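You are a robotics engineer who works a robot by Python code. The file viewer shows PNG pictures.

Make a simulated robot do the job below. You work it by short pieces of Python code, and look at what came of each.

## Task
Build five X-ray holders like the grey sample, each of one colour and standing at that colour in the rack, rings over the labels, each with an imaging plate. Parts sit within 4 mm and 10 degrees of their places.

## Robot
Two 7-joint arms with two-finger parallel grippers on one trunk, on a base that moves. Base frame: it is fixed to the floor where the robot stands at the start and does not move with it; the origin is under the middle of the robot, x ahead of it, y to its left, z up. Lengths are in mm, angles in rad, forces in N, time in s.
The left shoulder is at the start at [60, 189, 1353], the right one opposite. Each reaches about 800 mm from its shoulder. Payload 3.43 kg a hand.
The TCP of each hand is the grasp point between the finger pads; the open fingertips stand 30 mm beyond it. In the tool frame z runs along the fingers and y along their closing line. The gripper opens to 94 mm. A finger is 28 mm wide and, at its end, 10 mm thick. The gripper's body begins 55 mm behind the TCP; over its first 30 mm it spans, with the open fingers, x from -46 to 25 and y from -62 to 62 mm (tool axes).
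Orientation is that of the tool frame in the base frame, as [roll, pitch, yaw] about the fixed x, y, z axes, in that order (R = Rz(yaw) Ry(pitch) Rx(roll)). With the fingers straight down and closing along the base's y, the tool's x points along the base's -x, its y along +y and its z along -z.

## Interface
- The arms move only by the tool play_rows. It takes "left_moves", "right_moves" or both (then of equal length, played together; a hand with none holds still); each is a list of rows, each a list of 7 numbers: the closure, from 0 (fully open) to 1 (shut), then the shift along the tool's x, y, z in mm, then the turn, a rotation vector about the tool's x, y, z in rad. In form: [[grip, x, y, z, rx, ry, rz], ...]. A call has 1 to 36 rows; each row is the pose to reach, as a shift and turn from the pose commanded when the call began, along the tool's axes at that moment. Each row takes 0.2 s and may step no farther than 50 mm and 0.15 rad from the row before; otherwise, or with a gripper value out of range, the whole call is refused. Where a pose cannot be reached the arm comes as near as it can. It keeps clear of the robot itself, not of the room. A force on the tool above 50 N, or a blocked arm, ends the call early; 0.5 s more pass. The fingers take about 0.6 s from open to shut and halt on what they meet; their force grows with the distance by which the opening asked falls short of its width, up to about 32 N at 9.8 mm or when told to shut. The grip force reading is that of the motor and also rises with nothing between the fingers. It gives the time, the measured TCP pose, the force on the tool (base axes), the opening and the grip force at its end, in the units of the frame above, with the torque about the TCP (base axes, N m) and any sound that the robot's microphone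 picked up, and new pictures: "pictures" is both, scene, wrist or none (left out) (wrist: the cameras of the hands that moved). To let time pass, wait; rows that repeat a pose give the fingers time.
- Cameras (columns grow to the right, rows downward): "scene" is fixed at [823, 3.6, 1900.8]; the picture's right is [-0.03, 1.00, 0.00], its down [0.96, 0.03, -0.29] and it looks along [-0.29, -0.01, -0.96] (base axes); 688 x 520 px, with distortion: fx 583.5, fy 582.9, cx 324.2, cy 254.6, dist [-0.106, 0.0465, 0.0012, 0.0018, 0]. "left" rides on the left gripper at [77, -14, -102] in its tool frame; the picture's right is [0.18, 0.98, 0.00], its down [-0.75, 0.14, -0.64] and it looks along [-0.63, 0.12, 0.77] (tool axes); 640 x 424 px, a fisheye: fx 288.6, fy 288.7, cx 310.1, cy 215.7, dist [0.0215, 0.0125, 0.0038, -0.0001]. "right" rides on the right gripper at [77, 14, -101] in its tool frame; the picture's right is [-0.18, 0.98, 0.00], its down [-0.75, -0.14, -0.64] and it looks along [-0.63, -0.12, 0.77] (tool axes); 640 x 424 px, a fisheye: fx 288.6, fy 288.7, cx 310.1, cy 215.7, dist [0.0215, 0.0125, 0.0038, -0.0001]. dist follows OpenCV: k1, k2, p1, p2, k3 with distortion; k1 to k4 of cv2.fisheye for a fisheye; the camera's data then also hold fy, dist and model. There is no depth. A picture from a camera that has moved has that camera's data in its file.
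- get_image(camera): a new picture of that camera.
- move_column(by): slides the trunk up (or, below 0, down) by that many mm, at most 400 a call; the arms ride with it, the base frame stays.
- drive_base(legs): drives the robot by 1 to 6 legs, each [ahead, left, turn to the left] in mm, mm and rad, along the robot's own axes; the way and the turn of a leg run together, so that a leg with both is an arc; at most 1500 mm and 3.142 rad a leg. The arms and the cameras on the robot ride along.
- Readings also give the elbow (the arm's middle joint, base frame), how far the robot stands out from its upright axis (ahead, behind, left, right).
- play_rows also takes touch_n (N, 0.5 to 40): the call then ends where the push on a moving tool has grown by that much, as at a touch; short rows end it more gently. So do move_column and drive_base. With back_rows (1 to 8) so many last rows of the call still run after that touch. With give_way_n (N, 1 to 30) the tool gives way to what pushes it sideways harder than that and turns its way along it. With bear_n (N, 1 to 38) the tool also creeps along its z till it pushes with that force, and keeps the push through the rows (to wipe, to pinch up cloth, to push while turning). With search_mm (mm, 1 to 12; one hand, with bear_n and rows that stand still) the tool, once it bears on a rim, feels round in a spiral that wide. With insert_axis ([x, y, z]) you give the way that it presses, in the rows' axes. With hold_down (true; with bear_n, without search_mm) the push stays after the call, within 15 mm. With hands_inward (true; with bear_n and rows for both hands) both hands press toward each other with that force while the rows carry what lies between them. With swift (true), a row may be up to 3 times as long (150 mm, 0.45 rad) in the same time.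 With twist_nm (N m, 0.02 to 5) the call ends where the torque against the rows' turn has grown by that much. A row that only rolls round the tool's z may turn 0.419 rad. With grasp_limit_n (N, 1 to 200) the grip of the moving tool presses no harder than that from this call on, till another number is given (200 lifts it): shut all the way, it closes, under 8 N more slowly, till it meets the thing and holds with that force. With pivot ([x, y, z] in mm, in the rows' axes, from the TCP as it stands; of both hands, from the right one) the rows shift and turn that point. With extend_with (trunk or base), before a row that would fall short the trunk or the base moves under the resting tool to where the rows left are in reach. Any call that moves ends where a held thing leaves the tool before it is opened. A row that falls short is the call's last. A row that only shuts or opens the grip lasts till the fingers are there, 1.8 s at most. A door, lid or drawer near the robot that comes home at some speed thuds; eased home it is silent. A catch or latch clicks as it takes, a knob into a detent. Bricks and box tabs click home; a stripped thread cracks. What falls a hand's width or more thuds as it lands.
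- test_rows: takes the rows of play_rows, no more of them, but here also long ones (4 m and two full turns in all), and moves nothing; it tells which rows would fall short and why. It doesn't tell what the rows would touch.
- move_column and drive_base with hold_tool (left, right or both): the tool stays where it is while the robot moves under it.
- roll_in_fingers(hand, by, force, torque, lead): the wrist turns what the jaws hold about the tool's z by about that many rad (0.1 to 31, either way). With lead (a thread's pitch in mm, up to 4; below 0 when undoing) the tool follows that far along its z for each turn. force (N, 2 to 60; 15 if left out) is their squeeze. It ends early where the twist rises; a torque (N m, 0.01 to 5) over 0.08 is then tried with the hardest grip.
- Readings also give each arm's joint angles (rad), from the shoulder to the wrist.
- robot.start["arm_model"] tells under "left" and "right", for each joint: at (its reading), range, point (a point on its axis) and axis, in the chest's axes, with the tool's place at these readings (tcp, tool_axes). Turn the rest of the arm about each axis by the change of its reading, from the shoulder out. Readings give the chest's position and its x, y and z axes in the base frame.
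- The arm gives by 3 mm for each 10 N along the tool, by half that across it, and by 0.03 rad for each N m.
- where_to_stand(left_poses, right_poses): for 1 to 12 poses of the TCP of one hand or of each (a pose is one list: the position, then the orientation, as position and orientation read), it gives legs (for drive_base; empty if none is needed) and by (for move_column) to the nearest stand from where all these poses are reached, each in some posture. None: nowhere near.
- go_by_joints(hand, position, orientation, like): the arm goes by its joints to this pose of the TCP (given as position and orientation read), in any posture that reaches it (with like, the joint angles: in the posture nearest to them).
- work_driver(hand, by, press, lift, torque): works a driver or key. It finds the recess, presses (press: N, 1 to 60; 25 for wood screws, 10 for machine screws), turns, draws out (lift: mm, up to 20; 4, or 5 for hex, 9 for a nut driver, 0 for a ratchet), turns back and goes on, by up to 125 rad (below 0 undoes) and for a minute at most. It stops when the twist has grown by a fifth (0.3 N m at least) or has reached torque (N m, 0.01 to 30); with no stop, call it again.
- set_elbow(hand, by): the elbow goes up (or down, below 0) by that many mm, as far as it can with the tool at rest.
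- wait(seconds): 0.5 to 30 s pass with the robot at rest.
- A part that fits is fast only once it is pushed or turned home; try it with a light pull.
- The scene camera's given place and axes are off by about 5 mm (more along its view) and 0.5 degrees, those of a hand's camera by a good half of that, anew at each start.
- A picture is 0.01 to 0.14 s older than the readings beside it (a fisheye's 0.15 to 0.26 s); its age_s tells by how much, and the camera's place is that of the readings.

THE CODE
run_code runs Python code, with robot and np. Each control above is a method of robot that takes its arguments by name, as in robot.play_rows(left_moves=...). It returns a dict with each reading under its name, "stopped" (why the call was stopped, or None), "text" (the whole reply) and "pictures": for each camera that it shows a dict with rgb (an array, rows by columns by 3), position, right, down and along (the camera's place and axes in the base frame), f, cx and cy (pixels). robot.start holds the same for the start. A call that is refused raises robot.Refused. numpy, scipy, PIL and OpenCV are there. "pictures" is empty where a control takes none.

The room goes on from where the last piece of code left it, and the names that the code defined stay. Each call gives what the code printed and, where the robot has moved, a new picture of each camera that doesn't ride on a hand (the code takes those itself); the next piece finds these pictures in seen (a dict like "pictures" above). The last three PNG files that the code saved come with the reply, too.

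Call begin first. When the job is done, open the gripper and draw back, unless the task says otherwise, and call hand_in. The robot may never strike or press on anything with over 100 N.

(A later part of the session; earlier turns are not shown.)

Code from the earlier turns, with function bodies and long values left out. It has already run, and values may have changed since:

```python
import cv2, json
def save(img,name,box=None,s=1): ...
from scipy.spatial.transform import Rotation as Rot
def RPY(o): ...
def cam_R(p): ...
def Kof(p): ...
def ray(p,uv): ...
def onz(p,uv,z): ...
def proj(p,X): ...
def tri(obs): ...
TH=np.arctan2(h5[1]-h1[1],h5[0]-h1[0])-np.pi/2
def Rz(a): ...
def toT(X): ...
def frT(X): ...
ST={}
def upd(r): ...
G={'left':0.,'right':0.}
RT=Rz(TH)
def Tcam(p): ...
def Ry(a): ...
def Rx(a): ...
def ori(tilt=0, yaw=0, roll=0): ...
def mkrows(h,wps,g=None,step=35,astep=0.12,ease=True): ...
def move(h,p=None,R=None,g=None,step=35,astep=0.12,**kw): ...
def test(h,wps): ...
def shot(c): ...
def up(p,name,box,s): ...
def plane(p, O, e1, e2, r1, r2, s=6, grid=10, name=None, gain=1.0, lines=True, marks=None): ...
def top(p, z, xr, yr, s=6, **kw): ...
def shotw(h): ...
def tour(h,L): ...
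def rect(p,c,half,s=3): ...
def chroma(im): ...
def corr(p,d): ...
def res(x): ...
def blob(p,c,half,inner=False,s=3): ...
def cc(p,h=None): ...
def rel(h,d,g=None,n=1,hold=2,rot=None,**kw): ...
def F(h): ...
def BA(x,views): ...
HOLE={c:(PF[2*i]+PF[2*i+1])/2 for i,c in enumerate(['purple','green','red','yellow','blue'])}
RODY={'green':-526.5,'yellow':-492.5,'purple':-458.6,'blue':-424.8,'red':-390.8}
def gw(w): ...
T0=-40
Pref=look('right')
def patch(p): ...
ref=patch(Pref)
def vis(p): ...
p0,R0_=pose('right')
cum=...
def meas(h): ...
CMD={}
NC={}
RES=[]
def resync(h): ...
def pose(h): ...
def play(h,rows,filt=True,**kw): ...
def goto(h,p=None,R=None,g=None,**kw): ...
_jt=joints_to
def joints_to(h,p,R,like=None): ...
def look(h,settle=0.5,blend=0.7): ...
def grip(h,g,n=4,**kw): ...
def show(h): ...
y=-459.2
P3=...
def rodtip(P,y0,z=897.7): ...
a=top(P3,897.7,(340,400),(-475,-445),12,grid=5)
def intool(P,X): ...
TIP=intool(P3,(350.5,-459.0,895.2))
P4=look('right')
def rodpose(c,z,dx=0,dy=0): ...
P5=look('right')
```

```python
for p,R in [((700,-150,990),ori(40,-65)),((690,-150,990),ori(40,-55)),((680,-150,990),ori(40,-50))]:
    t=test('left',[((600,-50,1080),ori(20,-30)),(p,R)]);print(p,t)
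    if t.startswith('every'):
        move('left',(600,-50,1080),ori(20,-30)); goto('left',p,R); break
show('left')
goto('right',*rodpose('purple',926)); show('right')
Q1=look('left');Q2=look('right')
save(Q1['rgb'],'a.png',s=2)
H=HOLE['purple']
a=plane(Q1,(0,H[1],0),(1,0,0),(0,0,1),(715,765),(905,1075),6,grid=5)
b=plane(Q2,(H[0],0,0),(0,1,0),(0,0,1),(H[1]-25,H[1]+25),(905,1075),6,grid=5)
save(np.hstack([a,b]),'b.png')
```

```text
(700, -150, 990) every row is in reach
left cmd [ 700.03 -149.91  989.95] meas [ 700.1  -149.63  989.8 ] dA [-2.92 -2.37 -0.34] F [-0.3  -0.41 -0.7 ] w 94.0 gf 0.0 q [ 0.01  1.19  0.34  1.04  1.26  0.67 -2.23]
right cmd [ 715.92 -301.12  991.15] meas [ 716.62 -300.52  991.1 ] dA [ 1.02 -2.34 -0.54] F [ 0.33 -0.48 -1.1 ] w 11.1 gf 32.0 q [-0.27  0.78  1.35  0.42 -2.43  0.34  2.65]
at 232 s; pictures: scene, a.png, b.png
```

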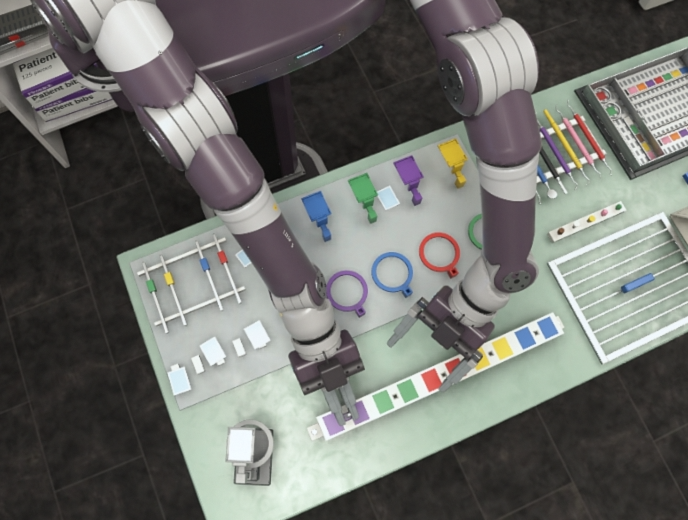

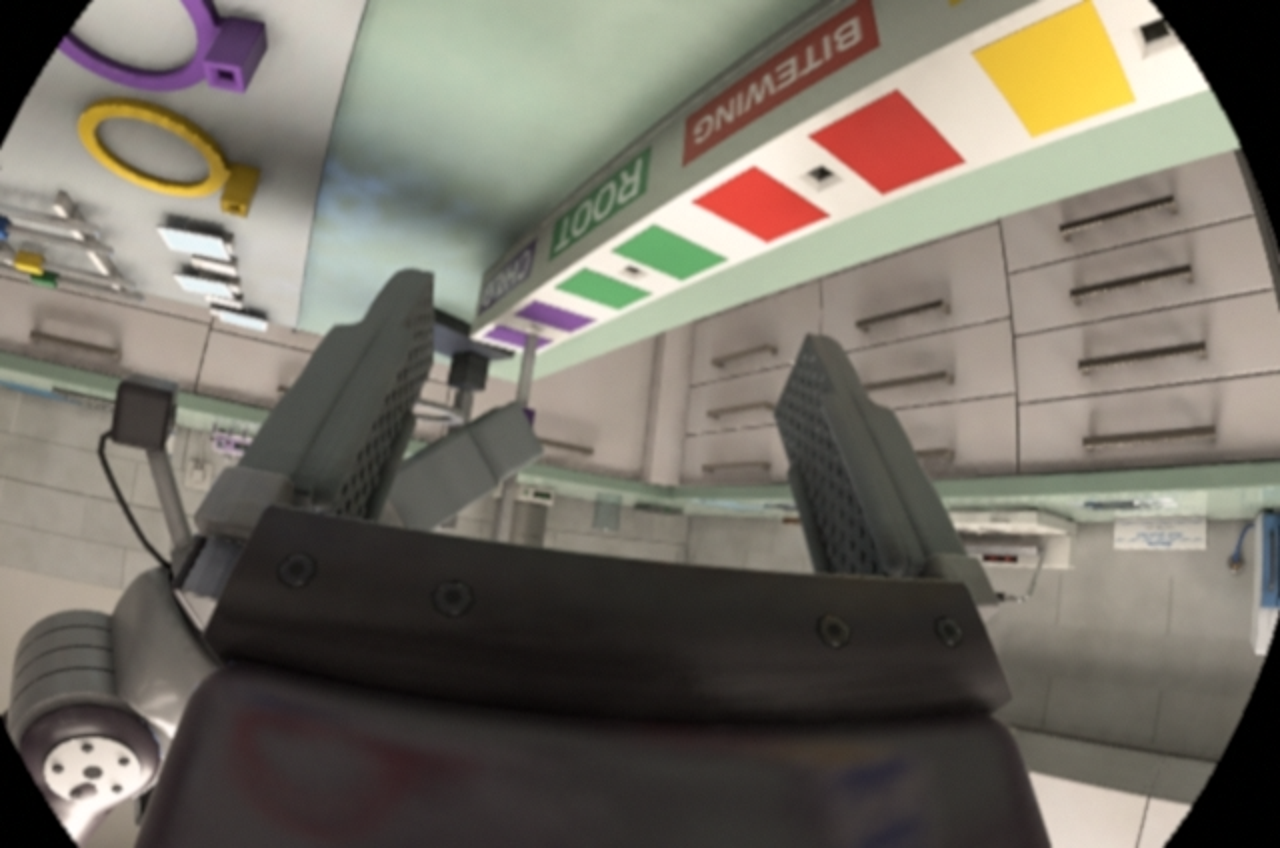

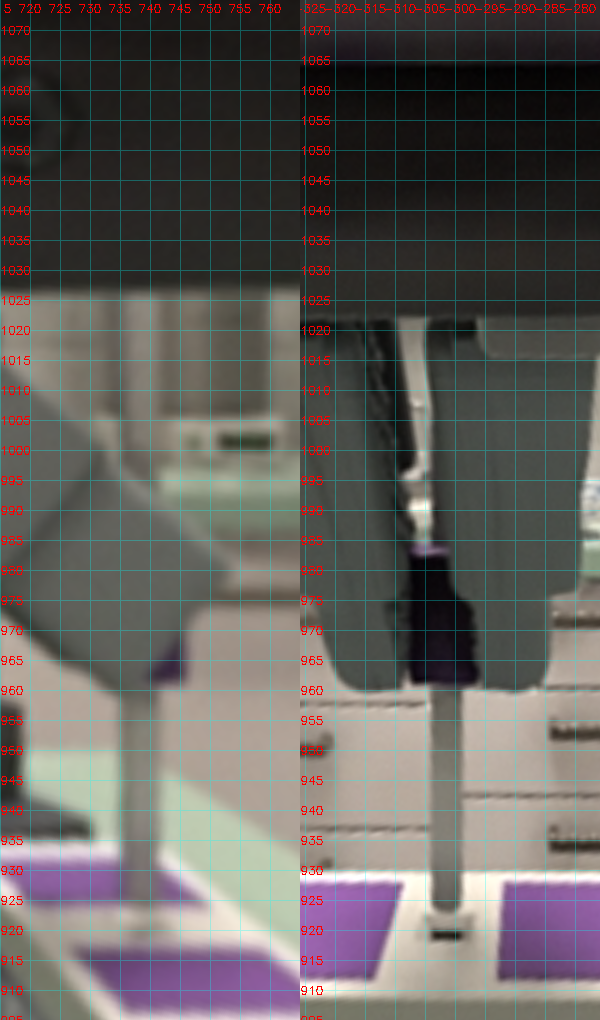

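```python
def sink(h,total,step=2.,fmax=8,gain=0.1,verbose=True,dead=1.2):
    z0=pose(h)[0][2]; done=0
    while done<total-1e-6:
        f=F(h); lat=np.where(abs(f[:2])>dead,np.clip(f[:2]*gain,-.6,.6),0)
        s=min(step if f[2]<2.5 else min(step,1.),total-done)
        r=rel(h,(lat[0],lat[1],-s),hold=3,filt=False); done+=s
        f=F(h)
        if verbose: print('%.1f'%done,pose(h)[0],meas(h)[0],f,toT(ST[h+'_torque']))
        if r['stopped'] or f[2]>fmax: return False
    return True
sink('right',40,2)
Q2=look('right');Q1=look('left')
a=plane(Q1,(0,H[1],0),(1,0,0),(0,0,1),(715,765),(905,1005),6,grid=5)
b=plane(Q2,(H[0],0,0),(0,1,0),(0,0,1),(H[1]-25,H[1]+25),(905,1005),6,grid=5)
save(np.hstack([a,b]),'b.png')
```

```text
2.0 [ 715.92 -301.12  989.15] [ 716.59 -301.06  989.3 ] [ 0.36  0.06 -0.4 ] [ 0.01  0.02 -0.05]
4.0 [ 715.92 -301.12  987.15] [ 715.91 -300.86  986.7 ] [-0.49 -0.11 -0.3 ] [0.01 0.02 0.  ]
6.0 [ 715.92 -301.12  985.15] [ 714.6 -301.8  985.3] [ 0.61  0.6  -0.3 ] [ 0.01 -0.03  0.  ]
8.0 [ 715.92 -301.12  983.15] [ 715.23 -301.64  984.5 ] [ 2.27 -0.81  0.7 ] [-0.05 -0.2  -0.04]
10.0 [ 716.15 -301.12  981.15] [ 716.15 -301.07  980.6 ] [ 2.06 -0.06 -1.  ] [-0.   -0.08  0.  ]
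12.0 [ 716.35 -301.12  979.15] [ 715.86 -300.72  980.5 ] [ 1.29  0.18 -1.  ] [ 0.01 -0.06  0.01]
14.0 [ 716.48 -301.12  977.15] [ 716.1  -301.16  977.8 ] [1.47 0.1  0.1 ] [-0.03 -0.13 -0.02]
16.0 [ 716.63 -301.12  975.15] [ 715.46 -300.65  975.8 ] [ 1.66  0.01 -0.4 ] [ 0.01 -0.06  0.01]
18.0 [ 716.8  -301.12  973.15] [ 716.75 -300.47  973.7 ] [ 0.94 -0.1   0.7 ] [ 0.   -0.01  0.  ]
20.0 [ 716.8  -301.12  971.15] [ 715.9  -301.84  972.2 ] [ 1.13 -0.41 -0.1 ] [ 0.03 -0.03 -0.02]
22.0 [ 716.8  -301.12  969.15] [ 716.55 -302.36  969.4 ] [ 1.49 -0.35 -0.8 ] [ 0.01 -0.02  0.01]
24.0 [ 716.94 -301.12  967.15] [ 716.89 -303.06  967.8 ] [ 0.45 -0.21  0.7 ] [ 0.01 -0.   -0.01]
26.0 [ 716.94 -301.12  965.15] [ 717.32 -301.39  965.1 ] [ 0.03  0.54 -0.2 ] [ 0.    0.   -0.01]
28.0 [ 716.94 -301.12  963.15] [ 716.33 -302.36  964.1 ] [-0.25  0.66 -0.1 ] [0.   0.   0.03]
30.0 [ 716.94 -301.12  961.15] [ 716.1  -302.37  962.1 ] [ 0.38  0.6  -1.3 ] [0.   0.01 0.  ]
32.0 [ 716.94 -301.12  959.15] [ 718.24 -300.82  960.1 ] [ 0.45  0.02 -0.2 ] [0.   0.03 0.03]
34.0 [ 716.94 -301.12  957.15] [ 717.2  -301.66  959.7 ] [-1.14 -0.8   0.  ] [-0.06 -0.03  0.  ]
36.0 [ 716.94 -301.12  955.15] [ 717.65 -301.87  957.2 ] [-1.24 -0.31 -0.8 ] [0.04 0.1  0.06]
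38.0 [ 716.82 -301.12  953.15] [ 715.92 -302.29  954.5 ] [-0.22 -0.01 -0.1 ] [0.03 0.02 0.03]
40.0 [ 716.82 -301.12  951.15] [ 716.85 -301.94  952.1 ] [ 0.41  1.13 -0.6 ] [ 0.04 -0.02 -0.02]
at 252 s; pictures: scene, b.png
```

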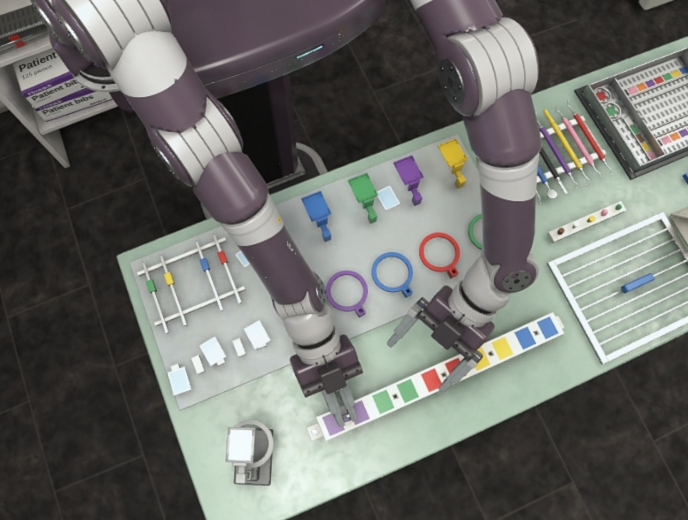

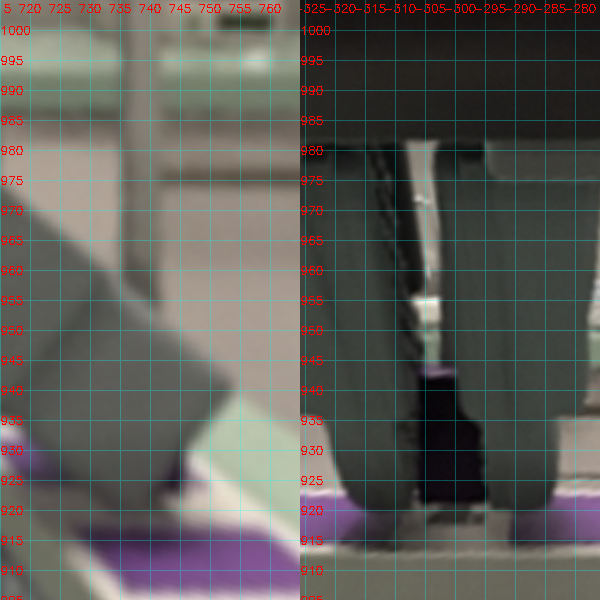

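```python
sink('right',4,0.5,fmax=4)
Q2=look('right')
b=plane(Q2,(H[0]-5.7,0,0),(0,1,0),(0,0,1),(H[1]-25,H[1]+25),(905,965),10,grid=5,gain=1.6)
save(b,'b.png')
```

```text
0.5 [ 716.82 -301.12  950.65] [ 716.79 -301.59  951.9 ] [-0.37 -1.04  1.1 ] [-0.    0.02 -0.01]
1.0 [ 716.82 -301.12  950.15] [ 716.57 -301.59  951.8 ] [ 0.16 -0.84  3.  ] [ 0.01 -0.04  0.  ]
1.5 [ 716.82 -301.12  949.65] [ 716.57 -301.59  951.8 ] [-0.65 -0.69  4.6 ] [-0.03 -0.06 -0.03]
at 255 s; pictures: scene, b.png
```

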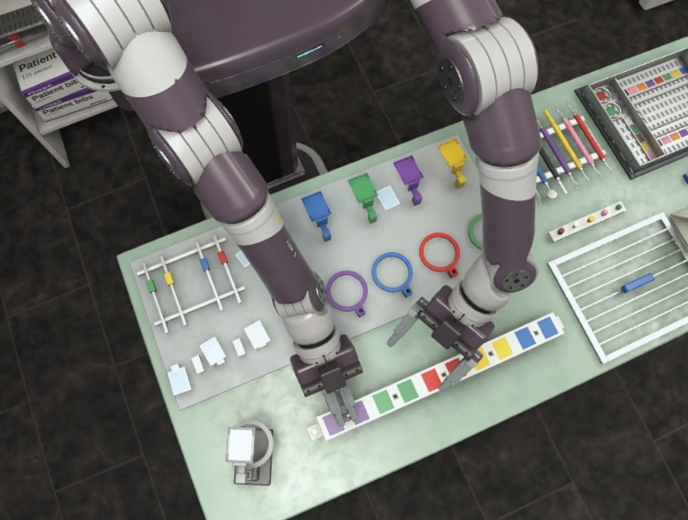

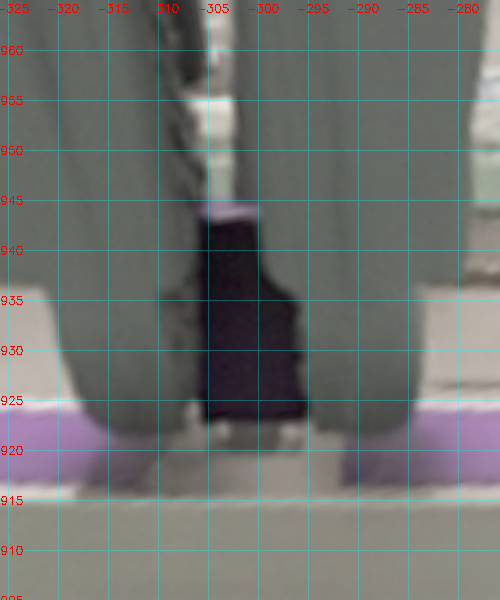

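```python
rel('right',(0,0,1.2),filt=False)
grip('right',gw(30),4)
Q3=look('right')
c=plane(Q3,(H[0]-5.7,0,0),(0,1,0),(0,0,1),(H[1]-25,H[1]+25),(905,965),10,grid=5,gain=1.6)
p,R=pose('right'); move('right',p+np.array([-45,0,45]),R,step=15)
Q4=look('right')
d=plane(Q4,(H[0]-5.7,0,0),(0,1,0),(0,0,1),(H[1]-25,H[1]+25),(905,965),10,grid=5,gain=1.6)
save(np.hstack([b,c,d]),'b.png'); save(Q4['rgb'],'a.png',s=2)
```

```text
at 260 s; pictures: scene, b.png, a.png
```

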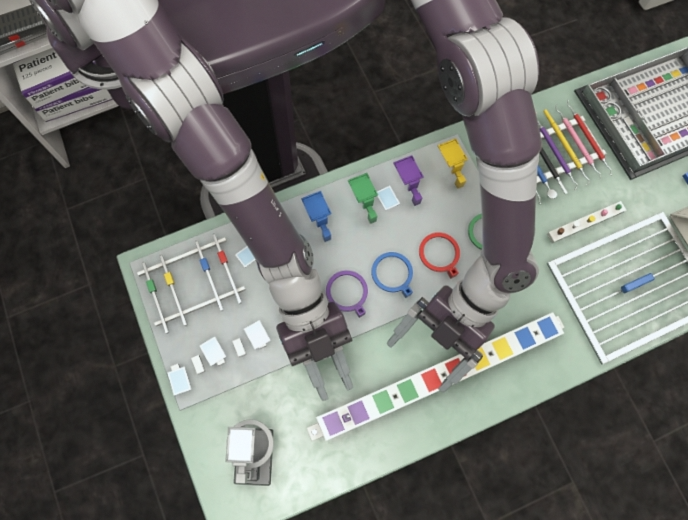

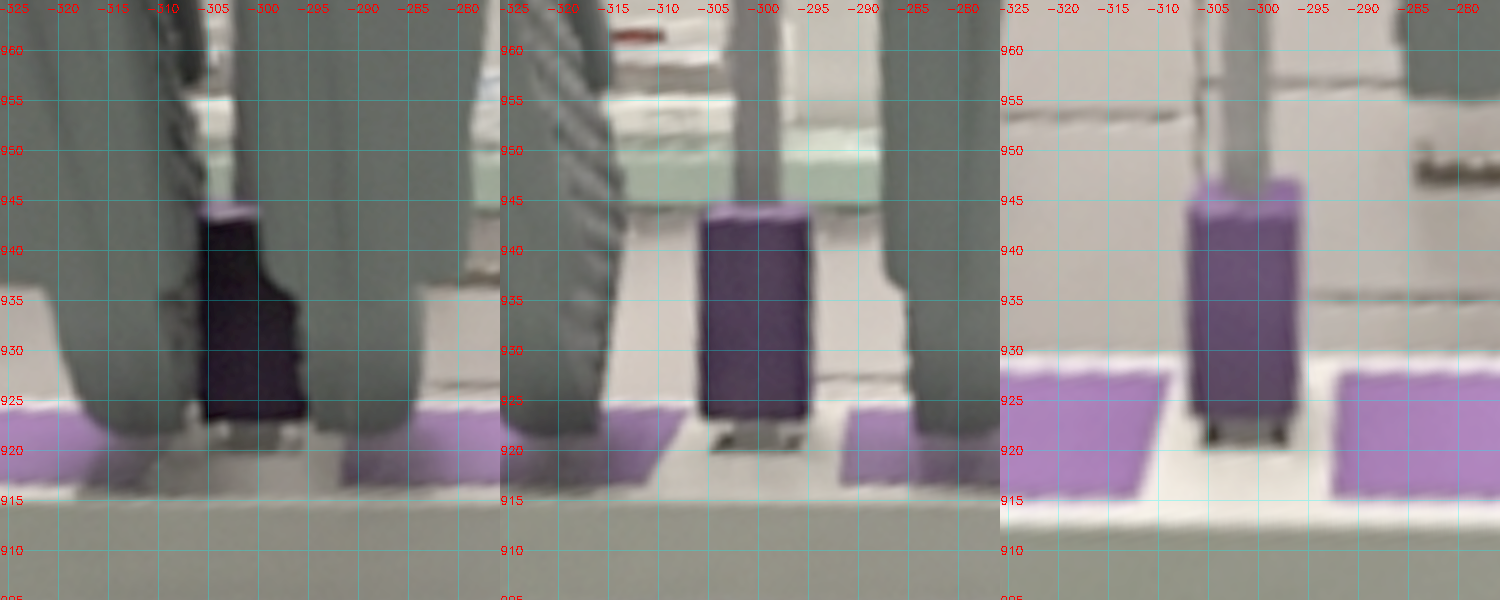

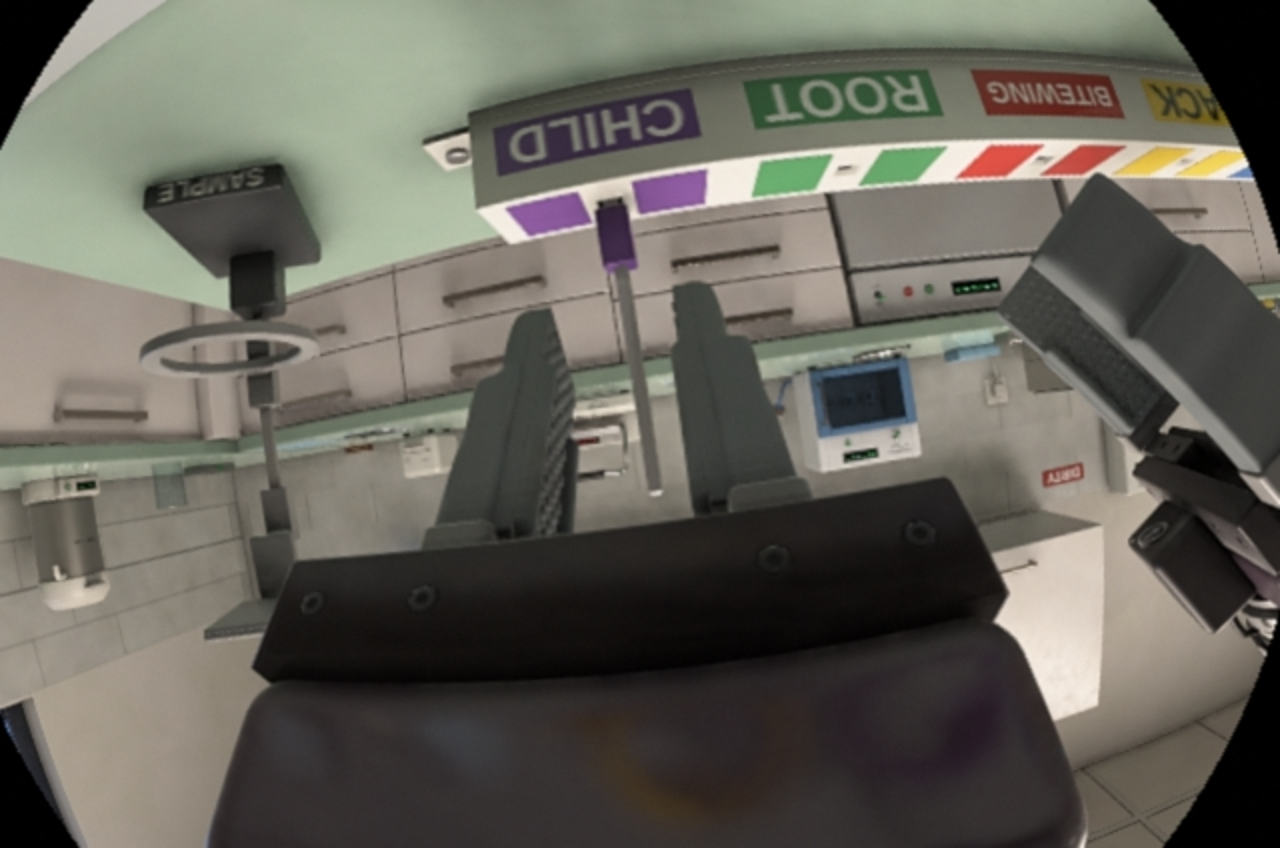

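```python
move('left',(620,-50,1090),ori(20,-30)); move('left',(470,200,1150),ori(0,20)); show('left')
move('right',(620,-300,1080),ori(45))
print(test('right',[((520,-380,1080),ori(0)),((416,-526,990),ori(T0))]))
for c in ('green','red','yellow','blue'):
    print(c,test('right',[((640,HOLE[c][1],1080),ori(50)),rodpose(c,940),rodpose(c,885)]))
show('right')
```

```text
left cmd [ 469.63  199.82 1149.52] meas [ 468.78  199.4  1148.4 ] dA [ 1.05  0.38 -1.98] F [-0.79 -0.52  0.4 ] w 94.0 gf 0.0 q [ 0.64  0.65 -0.03  1.97  0.    0.54 -0.31]
right hand would fall short: row 1 (row 1: the arm can't take that pose from this posture; short by 39.0 mm and 0.244 rad; another posture of the arm reaches the last pose; with extend_with the robot looks for a place from which the rows are in reach)
green every row is in reach
red every row is in reach
yellow right hand would fall short: row 3 (row 3: the arm would meet the robot's body; short by 21.0 mm and 0.0 rad; the last pose is in reach with the trunk moved by -50.0 mm; with extend_with the robot looks for a place from which the rows are in reach)
blue right hand would fall short: row 2, 3 (row 2: the arm is stretched; short by 77.0 mm and 0.0 rad; no clear posture reaches the last pose from here; it does with the base 71.0 mm ahead and 71.0 to the left and the trunk moved by -150.0; with extend_with the robot looks for a place from which the rows are in reach)
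right cmd [ 619.63 -300.24 1079.7 ] meas [ 618.76 -300.8  1079.  ] dA [ 1.78 -0.43 -2.96] F [-0.04  1.12 -0.4 ] w 29.9 gf 0.1 q [-0.34  0.1   1.55  1.   -2.36  0.36  2.65]
at 267 s; pictures: scene
```

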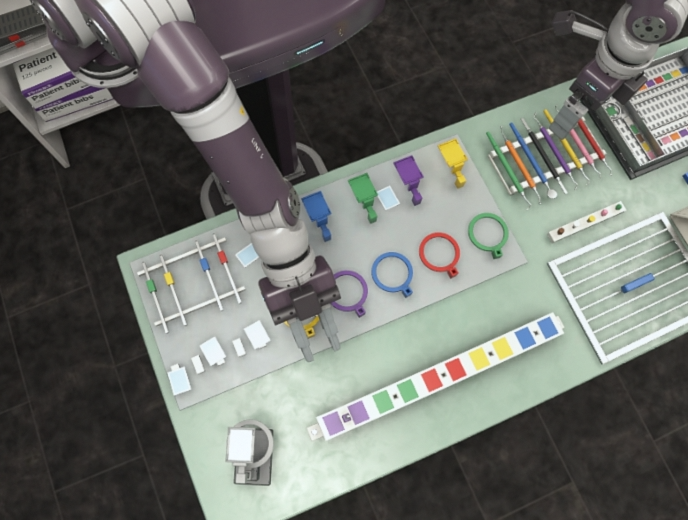

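```python
def sleeve_y(P,y0):
    # centre line of the rod's short end (top face), from a picture from above
    im=plane(P,(0,0,897.7),(1,0,0),(0,-1,0),(373,384),(-y0-8,-y0+8),8,grid=0).astype(float).mean(2).mean(1)
    t=(im.max()+np.percentile(im,15))/2; w=np.clip((im-t)/(im.max()-t)*4+.5,0,1)
    return y0-8+(w*np.arange(len(w))).sum()/w.sum()/8
def pick_rod(c):
    global TIP,PK
    y=RODY[c]-0.4
    joints_to('right',(450,max(y,-480),1060),ori(-15),like=[0,0.9,0.2,1.9,0,0.4,0])
    t=test('right',[((416,y,985),ori(T0)),((415.6,y,918.3),ori(T0))])
    if not t.startswith('every'): print(t); return False
    goto('right',(416,y,985),ori(T0),g=gw(22))
    goto('right',(415.6,y,945),ori(T0),step=20); goto('right',(415.6,y,935),ori(T0),step=5)
    P=look('right'); ys=sleeve_y(P,y); print('rod y',ys,'planned',y)
    if abs(ys-y)>3: return False
    y=ys-0.3
    goto('right',(415.6,y,927),ori(T0),step=4)
    goto('right',(415.6,y,918.5),ori(T0),step=3); show('right')
    if abs(F('right')[2])>4: return False
    grip('right',1,5); show('right')
    PK=look('right'); yy=sleeve_y(PK,y)
    TIP=intool(PK,(349.3,yy,895.2)); print('TIP',TIP)
    move('right',(420,y,990),ori(T0),step=15)
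    return 10<ST['right_gripper_width']<12.5
def carry_rod(c):
    move('right',(450,-420,1070),ori(-15))
    joints_to('right',(600,HOLE[c][1]-20,1080),ori(50),like=[-0.4,0.3,0.6,1.8,0.5,-0.5,0]); show('right')
    t=test('right',[rodpose(c,945),rodpose(c,884)])
    if not t.startswith('every'): print(t); return False
    goto('right',*rodpose(c,960)); goto('right',*rodpose(c,940),step=10); goto('right',*rodpose(c,930),step=5); goto('right',*rodpose(c,925,dx=0.6),step=3); show('right')
    return True
def viewhole(c,z=(905,975)):
    P=look('right');H=HOLE[c]
    return plane(P,(H[0],0,0),(0,1,0),(0,0,1),(H[1]-25,H[1]+25),z,10,grid=5,gain=1.3)
if pick_rod('green') and carry_rod('green'):
    save(viewhole('green'),'a.png')
save(PK['rgb'],'b.png',(200,60,430,300),3)
```

```text
rod y -527.0123672048014 planned -526.9
right cmd [ 415.49 -527.45  918.47] meas [ 414.86 -528.25  918.3 ] dA [-2.34  1.59  2.16] F [-0.71 -0.11  0.2 ] w 21.9 gf 0.1 q [ 0.29  1.31  0.35  1.28 -0.23  0.9  -0.07]
right cmd [ 415.35 -527.57  918.52] meas [ 414.54 -528.22  918.8 ] dA [ 2.04  0.5  -1.54] F [1.18 0.67 0.2 ] w 11.0 gf 31.9 q [ 0.3   1.31  0.35  1.28 -0.23  0.9  -0.07]
TIP [35.34  2.02 60.25]
Traceback (most recent call last):
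  File "code35", line 36, in <module>
    if pick_rod('green') and carry_rod('green'):
                             ~~~~~~~~~^^^^^^^^^
  File "code35", line 28, in carry_rod
    joints_to('right',(600,HOLE[c][1]-20,1080),ori(50),like=[-0.4,0.3,0.6,1.8,0.5,-0.5,0]); show('right')
    ~~~~~~~~~^^^^^^^^^^^^^^^^^^^^^^^^^^^^^^^^^^^^^^^^^^^^^^^^^^^^^^^^^^^^^^^^^^^^^^^^^^^^^
  File "code28", line 36, in joints_to
    r=_jt(h,p,R,like); resync(h); return r
  File "code17", line 11, in joints_to
    r=upd(robot.go_by_joints(hand=h,position=[float(v) for v in frT(p)],orientation=[float(v) for v in o],**kw))
          ~~~~~~~~~~~~~~~~~~^^^^^^^^^^^^^^^^^^^^^^^^^^^^^^^^^^^^^^^^^^^^^^^^^^^^^^^^^^^^^^^^^^^^^^^^^^^^^^^^^^^
Refused: it found no way there; nothing moved
at 286 s; pictures: scene
```

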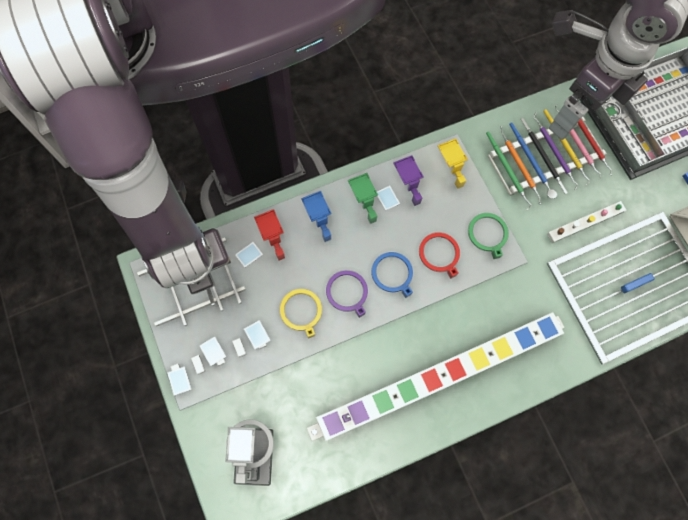

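```python
def carry_rod(c):
    wp=[((520,-380,1050),ori(0)),((630,HOLE[c][1],1040),ori(50)),rodpose(c,945),rodpose(c,884)]
    t=test('right',wp)
    if not t.startswith('every'): print(t); return False
    for p,R in wp[:2]: move('right',p,R)
    goto('right',*rodpose(c,960)); goto('right',*rodpose(c,940),step=10); goto('right',*rodpose(c,930),step=5); goto('right',*rodpose(c,925,dx=0.6),step=3); show('right')
    return True
save(np.hstack([top(PK,897.7,(340,400),(-542,-512),12,grid=5)]),'b.png')
if carry_rod('green'): save(viewhole('green'),'a.png')
```

```text
right cmd [ 716.33 -215.04  990.8 ] meas [ 716.34 -215.42  990.1 ] dA [ 1.67 -0.34 -1.78] F [0.17 0.36 0.4 ] w 11.0 gf 31.8 q [-0.46  0.97  1.17  0.33 -1.95  0.38  2.3 ]
at 299 s; pictures: scene, b.png, a.png
```

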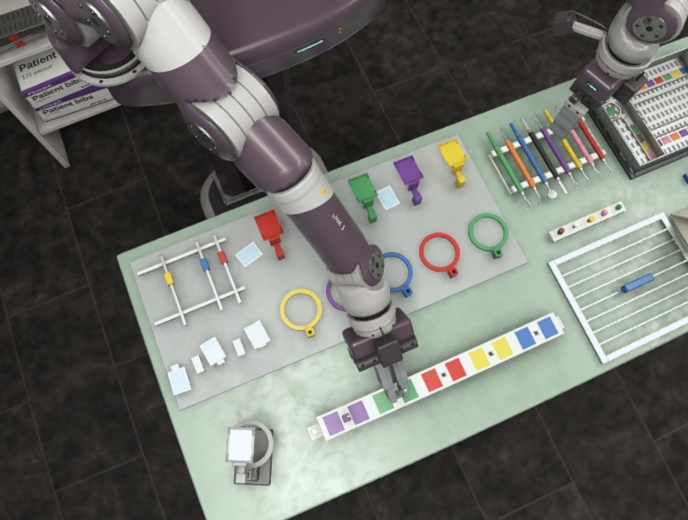

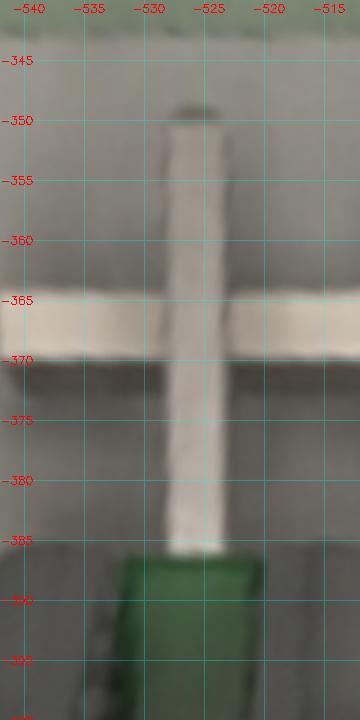

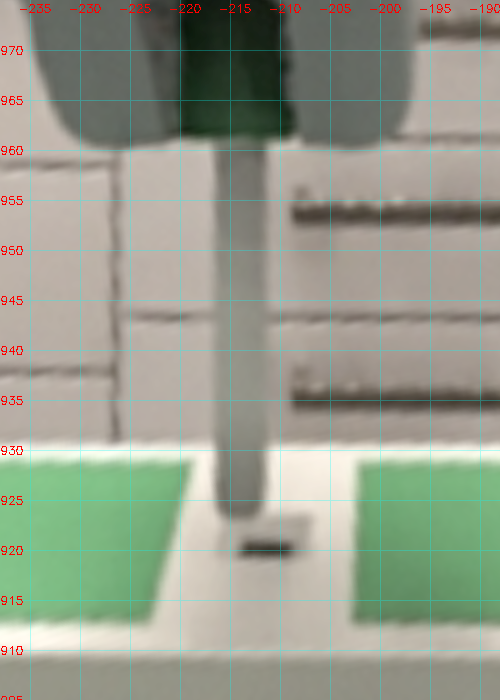

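```python
def rod_vs_hole(c,P):
    H=HOLE[c];s=8
    im=plane(P,(H[0],0,0),(0,1,0),(0,0,1),(H[1]-18,H[1]+18),(918.5,922.5),s,grid=0).astype(float)
    ch=chroma(im).mean(0); t=(np.median(np.r_[ch[:24],ch[-24:]])+ch[len(ch)//2-40:len(ch)//2+40].min())/2
    i=np.where(ch<t)[0]; yh=H[1]-18+(i[0]+i[-1])/2/s
    im=plane(P,(H[0]-1.5,0,0),(0,1,0),(0,0,1),(H[1]-9,H[1]+9),(936,956),s,grid=0).astype(float).mean(2)
    g=np.median(np.gradient(im,axis=1),axis=0); w=int(5.2*s)
    sc=-g[:-w]+g[w:]; k=np.argmax(sc); yr=H[1]-9+(k+w/2)/s
    return yh,yr
def align_rod(c):
    for i in range(3):
        yh,yr=rod_vs_hole(c,look('right')); print('hole',yh,'rod',yr)
        if abs(yh-yr)<0.4: return True
        if abs(yh-yr)>4: return False
        rel('right',(0,yh-yr,0),filt=False)
    return abs(yh-yr)<1
def seat_rod(c):
    ok=sink('right',30,2,verbose=False); show('right')
    if not ok: return False
    sink('right',14,1,fmax=3.5,verbose=False); show('right')
    if meas('right')[0][2]>953.5: return False
    rel('right',(0,0,1.0),filt=False); grip('right',gw(30),4)
    p,R=pose('right'); move('right',p+np.array([-45,0,45]),R,step=15)
    return True
if align_rod('green'):
    a=viewhole('green'); print(seat_rod('green')); save(np.hstack([a,viewhole('green')]),'a.png')
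```

```text
hole -211.77713703371825 rod -213.83963703371825
hole -212.02713703371825 rod -212.58963703371825
hole -212.08963703371825 rod -211.96463703371825
right cmd [ 717.1  -213.52  960.8 ] meas [ 716.65 -214.02  960.4 ] dA [ 3.6   0.66 -0.48] F [-0.21  2.19 -0.2 ] w 11.0 gf 31.8 q [-0.46  1.11  1.11  0.25 -1.96  0.38  2.31]
right cmd [ 717.59 -213.3   950.8 ] meas [ 716.44 -213.04  952.2 ] dA [-0.39 -4.33 -4.22] F [ 0.22 -1.2   6.2 ] w 11.0 gf 32.2 q [-0.46  1.16  1.08  0.23 -1.96  0.39  2.31]
True
at 332 s; pictures: scene, a.png
```

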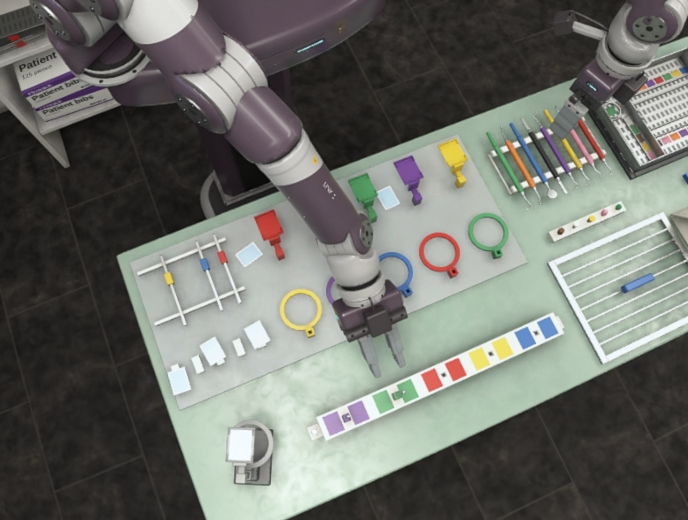

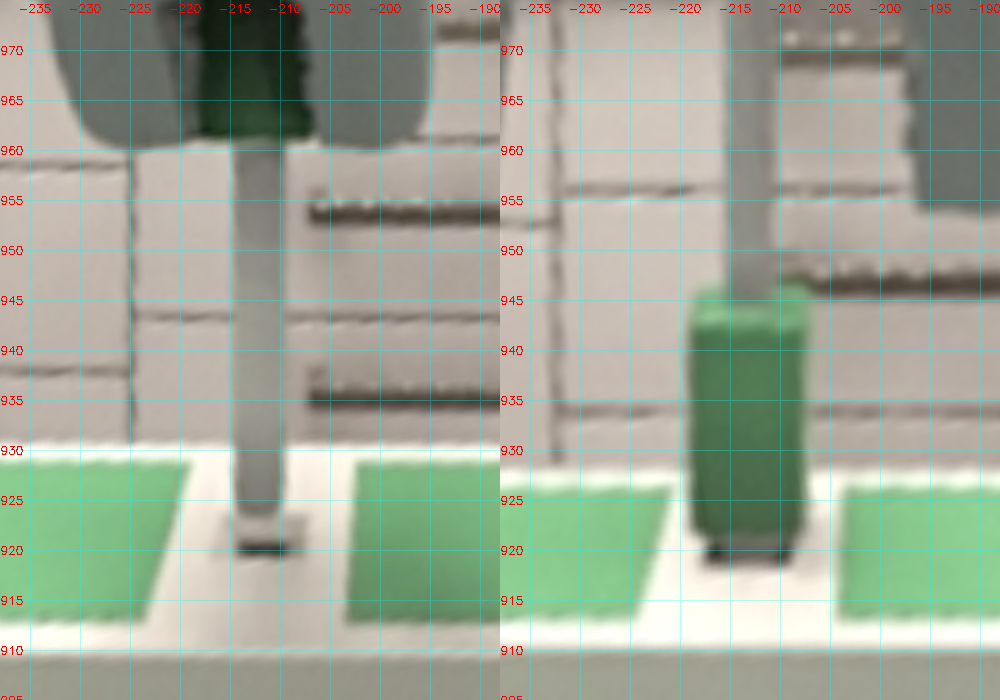

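```python
def pick_rod(c):
    global TIP,PK
    y=RODY[c]-0.4
    p,R=pose('right')
    if p[0]>600: move('right',(590,p[1]-20,1110),ori(40))
    wp=[((500,-380,1090),ori(10)),((450,max(y,-480),1060),ori(-15)),((416,y,985),ori(T0)),((415.6,y,918.3),ori(T0))]
    if test('right',wp).startswith('every'):
        for p,R in wp[:2]: move('right',p,R)
    else:
        print('by joints'); joints_to('right',(450,max(y,-480),1100),ori(-15),like=[0,0.9,0.2,1.9,0,0.4,0])
    t=test('right',wp[2:])
    if not t.startswith('every'): print(t); return False
    goto('right',(416,y,985),ori(T0),g=gw(22))
    goto('right',(415.6,y,945),ori(T0),step=20); goto('right',(415.6,y,935),ori(T0),step=5)
    P=look('right'); ys=sleeve_y(P,y); print('rod y',ys,'planned',y)
    if abs(ys-y)>3: return False
    y=ys-0.8
    goto('right',(415.6,y,927),ori(T0),step=4)
    goto('right',(415.6,y,918.5),ori(T0),step=3); show('right')
    if abs(F('right')[2])>4: return False
    grip('right',1,5); show('right')
    PK=look('right'); yy=sleeve_y(PK,y)
    TIP=intool(PK,(349.3,yy,895.2)); print('TIP',TIP); TIP[1]=0.5
    move('right',(420,y,990),ori(T0),step=15)
    return 10<ST['right_gripper_width']<12.5
def do_rod(c):
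    if pick_rod(c) and carry_rod(c) and align_rod(c):
        a=viewhole(c); print('seated',seat_rod(c)); save(np.hstack([a,viewhole(c)]),'a.png')
    else: save(look('right')['rgb'],'a.png',s=2)
do_rod('red')
```

```text
by joints
rod y -390.47662461370345 planned -391.2
right cmd [ 415.6  -391.28  918.5 ] meas [ 414.67 -391.19  918.  ] dA [ 3.53 -4.13 -0.71] F [-0.1   0.27  0.1 ] w 21.6 gf 0.0 q [-0.05  1.34  0.35  1.3   0.06  0.84  0.01]
right cmd [ 415.64 -391.28  918.49] meas [ 415.84 -391.28  918.4 ] dA [ 3.65 -2.66 -0.3 ] F [-0.25 -0.55  1.2 ] w 10.8 gf 31.8 q [-0.05  1.34  0.35  1.3   0.06  0.84  0.01]
TIP [35.99  0.31 60.45]
right cmd [ 716.33 -125.7   991.33] meas [ 715.85 -125.26  990.8 ] dA [ 1.41 -1.14  0.19] F [ 0.1  -0.27 -0.6 ] w 10.8 gf 32.7 q [-0.62  1.25  0.84  0.25 -1.52  0.47  1.96]
hole -125.08721385520846 rod -124.83721385520846
right cmd [ 716.77 -125.49  961.33] meas [ 716.53 -125.69  961.8 ] dA [-4.51  3.85  0.16] F [ 1.16  0.13 -0.5 ] w 10.8 gf 32.1 q [-0.62  1.4   0.71  0.26 -1.54  0.47  1.98]
right cmd [ 716.73 -125.72  949.33] meas [ 718.35 -125.09  951.9 ] dA [-7.7  -0.16 -1.68] F [-0.44 -0.24  6.2 ] w 10.8 gf 32.2 q [-0.62  1.47  0.65  0.24 -1.54  0.48  1.97]
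seated True
at 394 s; pictures: scene, a.png
```

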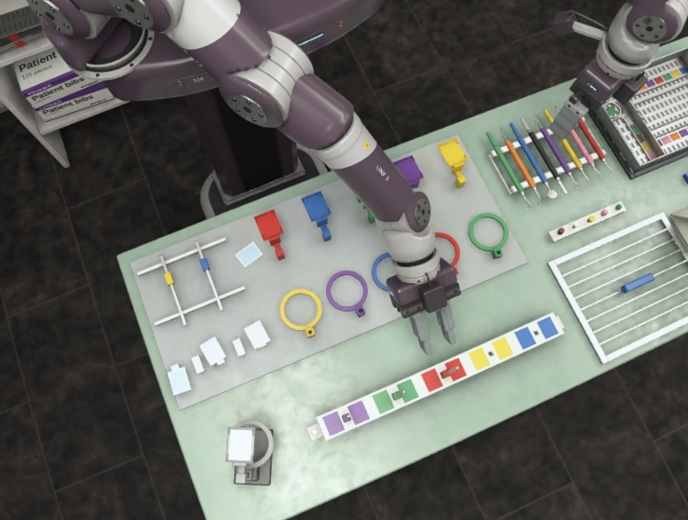

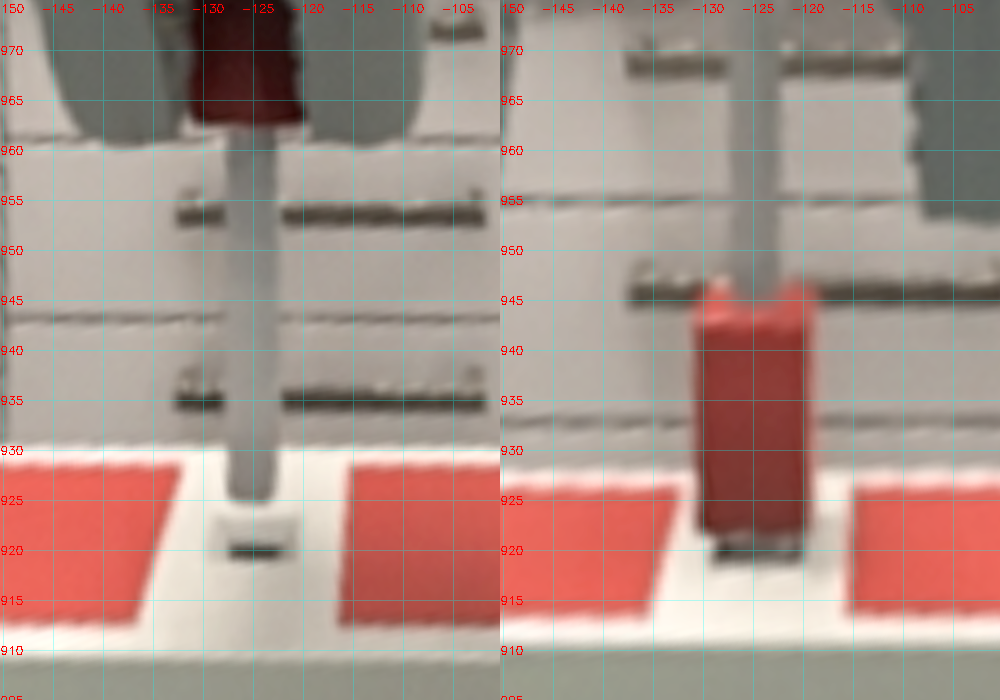

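```python
def drive(ahead,left,turn=0):
    r=upd(robot.drive_base(legs=[[ahead,left,turn]]))
    if r['stopped']: print('STOPPED',r['stopped'])
    for h in G: resync(h)
    x=ST['robot x, y, heading']; print('base',toT([x[0],x[1],0])[:2],x[2]-TH)
ok=pick_rod('yellow')
if ok:
    move('right',(450,-450,1060),ori(-15))
    move('left',(420,110,1170),ori(0,10))
    drive(10,170)
    def carry_rod(c):
        wp=[((520,-200,1060),ori(0)),((630,HOLE[c][1],1040),ori(50)),rodpose(c,945),rodpose(c,884)]
        t=test('right',wp)
        if not t.startswith('every'): print(t); return False
        for p,R in wp[:2]: move('right',p,R)
        goto('right',*rodpose(c,960)); goto('right',*rodpose(c,940),step=10); goto('right',*rodpose(c,930),step=5); goto('right',*rodpose(c,925,dx=0.6),step=3); show('right')
        return True
    c='yellow'
    if carry_rod(c) and align_rod(c):
        a=viewhole(c); print('seated',seat_rod(c)); save(np.hstack([a,viewhole(c)]),'a.png')
```

```text
rod y -493.78041671555394 planned -492.9
right cmd [ 415.6  -494.58  918.5 ] meas [ 415.9  -494.43  918.7 ] dA [ 1.22  0.87 -3.79] F [ 0.14 -0.17  0.5 ] w 21.7 gf 0.1 q [ 0.21  1.32  0.36  1.28 -0.17  0.87 -0.05]
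right cmd [ 415.61 -494.57  918.44] meas [ 415.64 -494.53  918.1 ] dA [ 1.04  0.74 -3.22] F [-0.46  0.43  0.3 ] w 10.7 gf 32.3 q [ 0.21  1.32  0.36  1.28 -0.17  0.87 -0.05]
TIP [35.91  0.54 60.36]
base [110.4  -57.01] 0.01164230559455054
right cmd [716.7  -37.91 991.31] meas [717.3 -37.1 990.8] dA [-6.18  1.64 -0.11] F [0.84 0.16 0.2 ] w 10.7 gf 32.2 q [-0.48  0.99  1.13  0.37 -1.96  0.41  2.32]
hole -36.78943072396915 rod -38.10193072396915
hole -35.97693072396915 rod -35.85193072396915
right cmd [717.61 -36.71 961.31] meas [716.44 -38.03 961.4 ] dA [-0.38  0.66 -1.22] F [0.   1.21 0.  ] w 10.7 gf 32.0 q [-0.48  1.14  1.08  0.28 -1.98  0.4   2.34]
right cmd [717.61 -36.56 949.31] meas [717.85 -37.57 951.8 ] dA [ 0.38 -7.34 -0.31] F [0.48 0.33 4.8 ] w 10.7 gf 32.3 q [-0.48  1.19  1.06  0.24 -1.99  0.41  2.35]
seated True
at 465 s; pictures: scene, a.png
```

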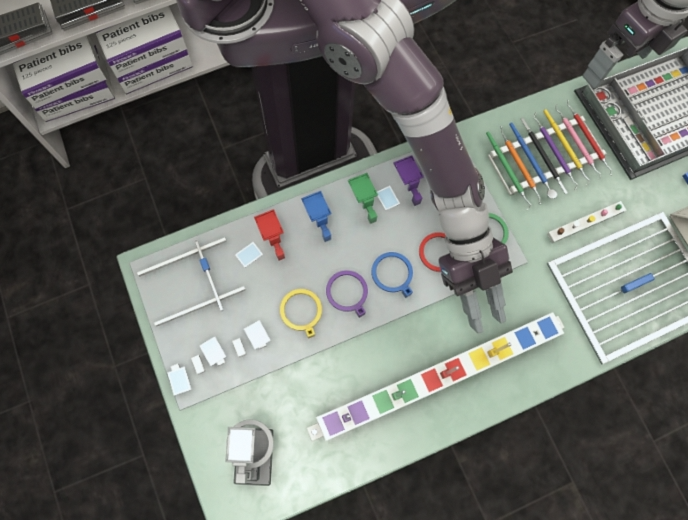

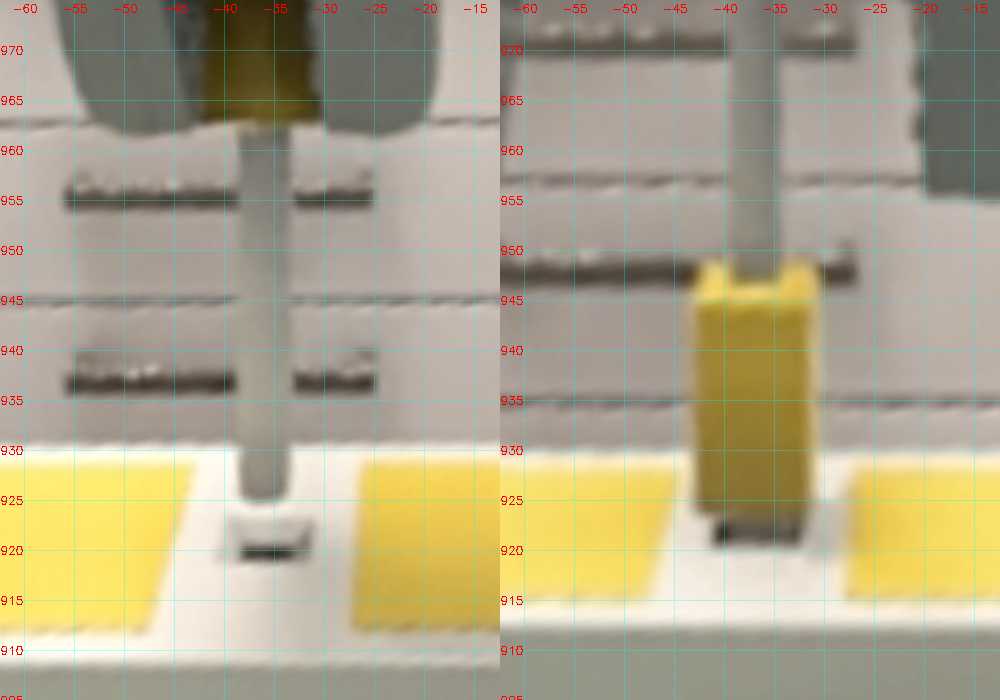

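```python
c='blue'
ok=pick_rod(c); back=False
if not ok and ST['right_gripper_width']>25:
    move('right',(450,-340,1080),ori(-15)); drive(0,-100); back=True; ok=pick_rod(c)
if ok:
    move('right',(450,-380,1060),ori(-15))
    if back: drive(0,100)
    if carry_rod(c) and align_rod(c):
        a=viewhole(c); print('seated',seat_rod(c)); save(np.hstack([a,viewhole(c)]),'a.png')
```

```text
by joints
rod y -426.1234844267545 planned -425.2
right cmd [ 415.6  -426.92  918.5 ] meas [ 416.5  -426.43  917.6 ] dA [ 2.75  0.86 -5.08] F [-0.09  0.04  0.8 ] w 21.9 gf 0.1 q [ 0.46  1.37  0.33  1.16 -0.35  0.96 -0.15]
right cmd [ 415.6  -426.92  918.5 ] meas [ 416.33 -426.57  917.8 ] dA [1.97 2.88 5.57] F [0.62 0.16 0.1 ] w 11.1 gf 32.2 q [ 0.46  1.37  0.33  1.16 -0.35  0.96 -0.15]
TIP [36.06  1.66 60.47]
right cmd [716.65  49.79 991.42] meas [717.15  49.48 991.  ] dA [-0.87  1.41  2.56] F [ 0.24 -0.44  0.  ] w 11.1 gf 31.8 q [-0.64  1.23  0.85  0.28 -1.54  0.48  1.99]
hole 50.159742503672234 rod 48.909742503672234
hole 50.722242503672234 rod 51.034742503672234
right cmd [717.13  50.79 961.42] meas [716.98  50.55 962.7 ] dA [-0.88  3.41  1.56] F [-1.6   1.06  0.1 ] w 11.1 gf 31.9 q [-0.64  1.38  0.73  0.27 -1.56  0.48  2.01]
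right cmd [717.14  51.17 949.42] meas [716.62  51.7  952.8 ] dA [-3.42 -4.59 -0.51] F [ 1.   -2.87  7.7 ] w 11.1 gf 31.8 q [-0.64  1.45  0.68  0.24 -1.55  0.49  2.  ]
seated True
at 532 s; pictures: scene, a.png
```

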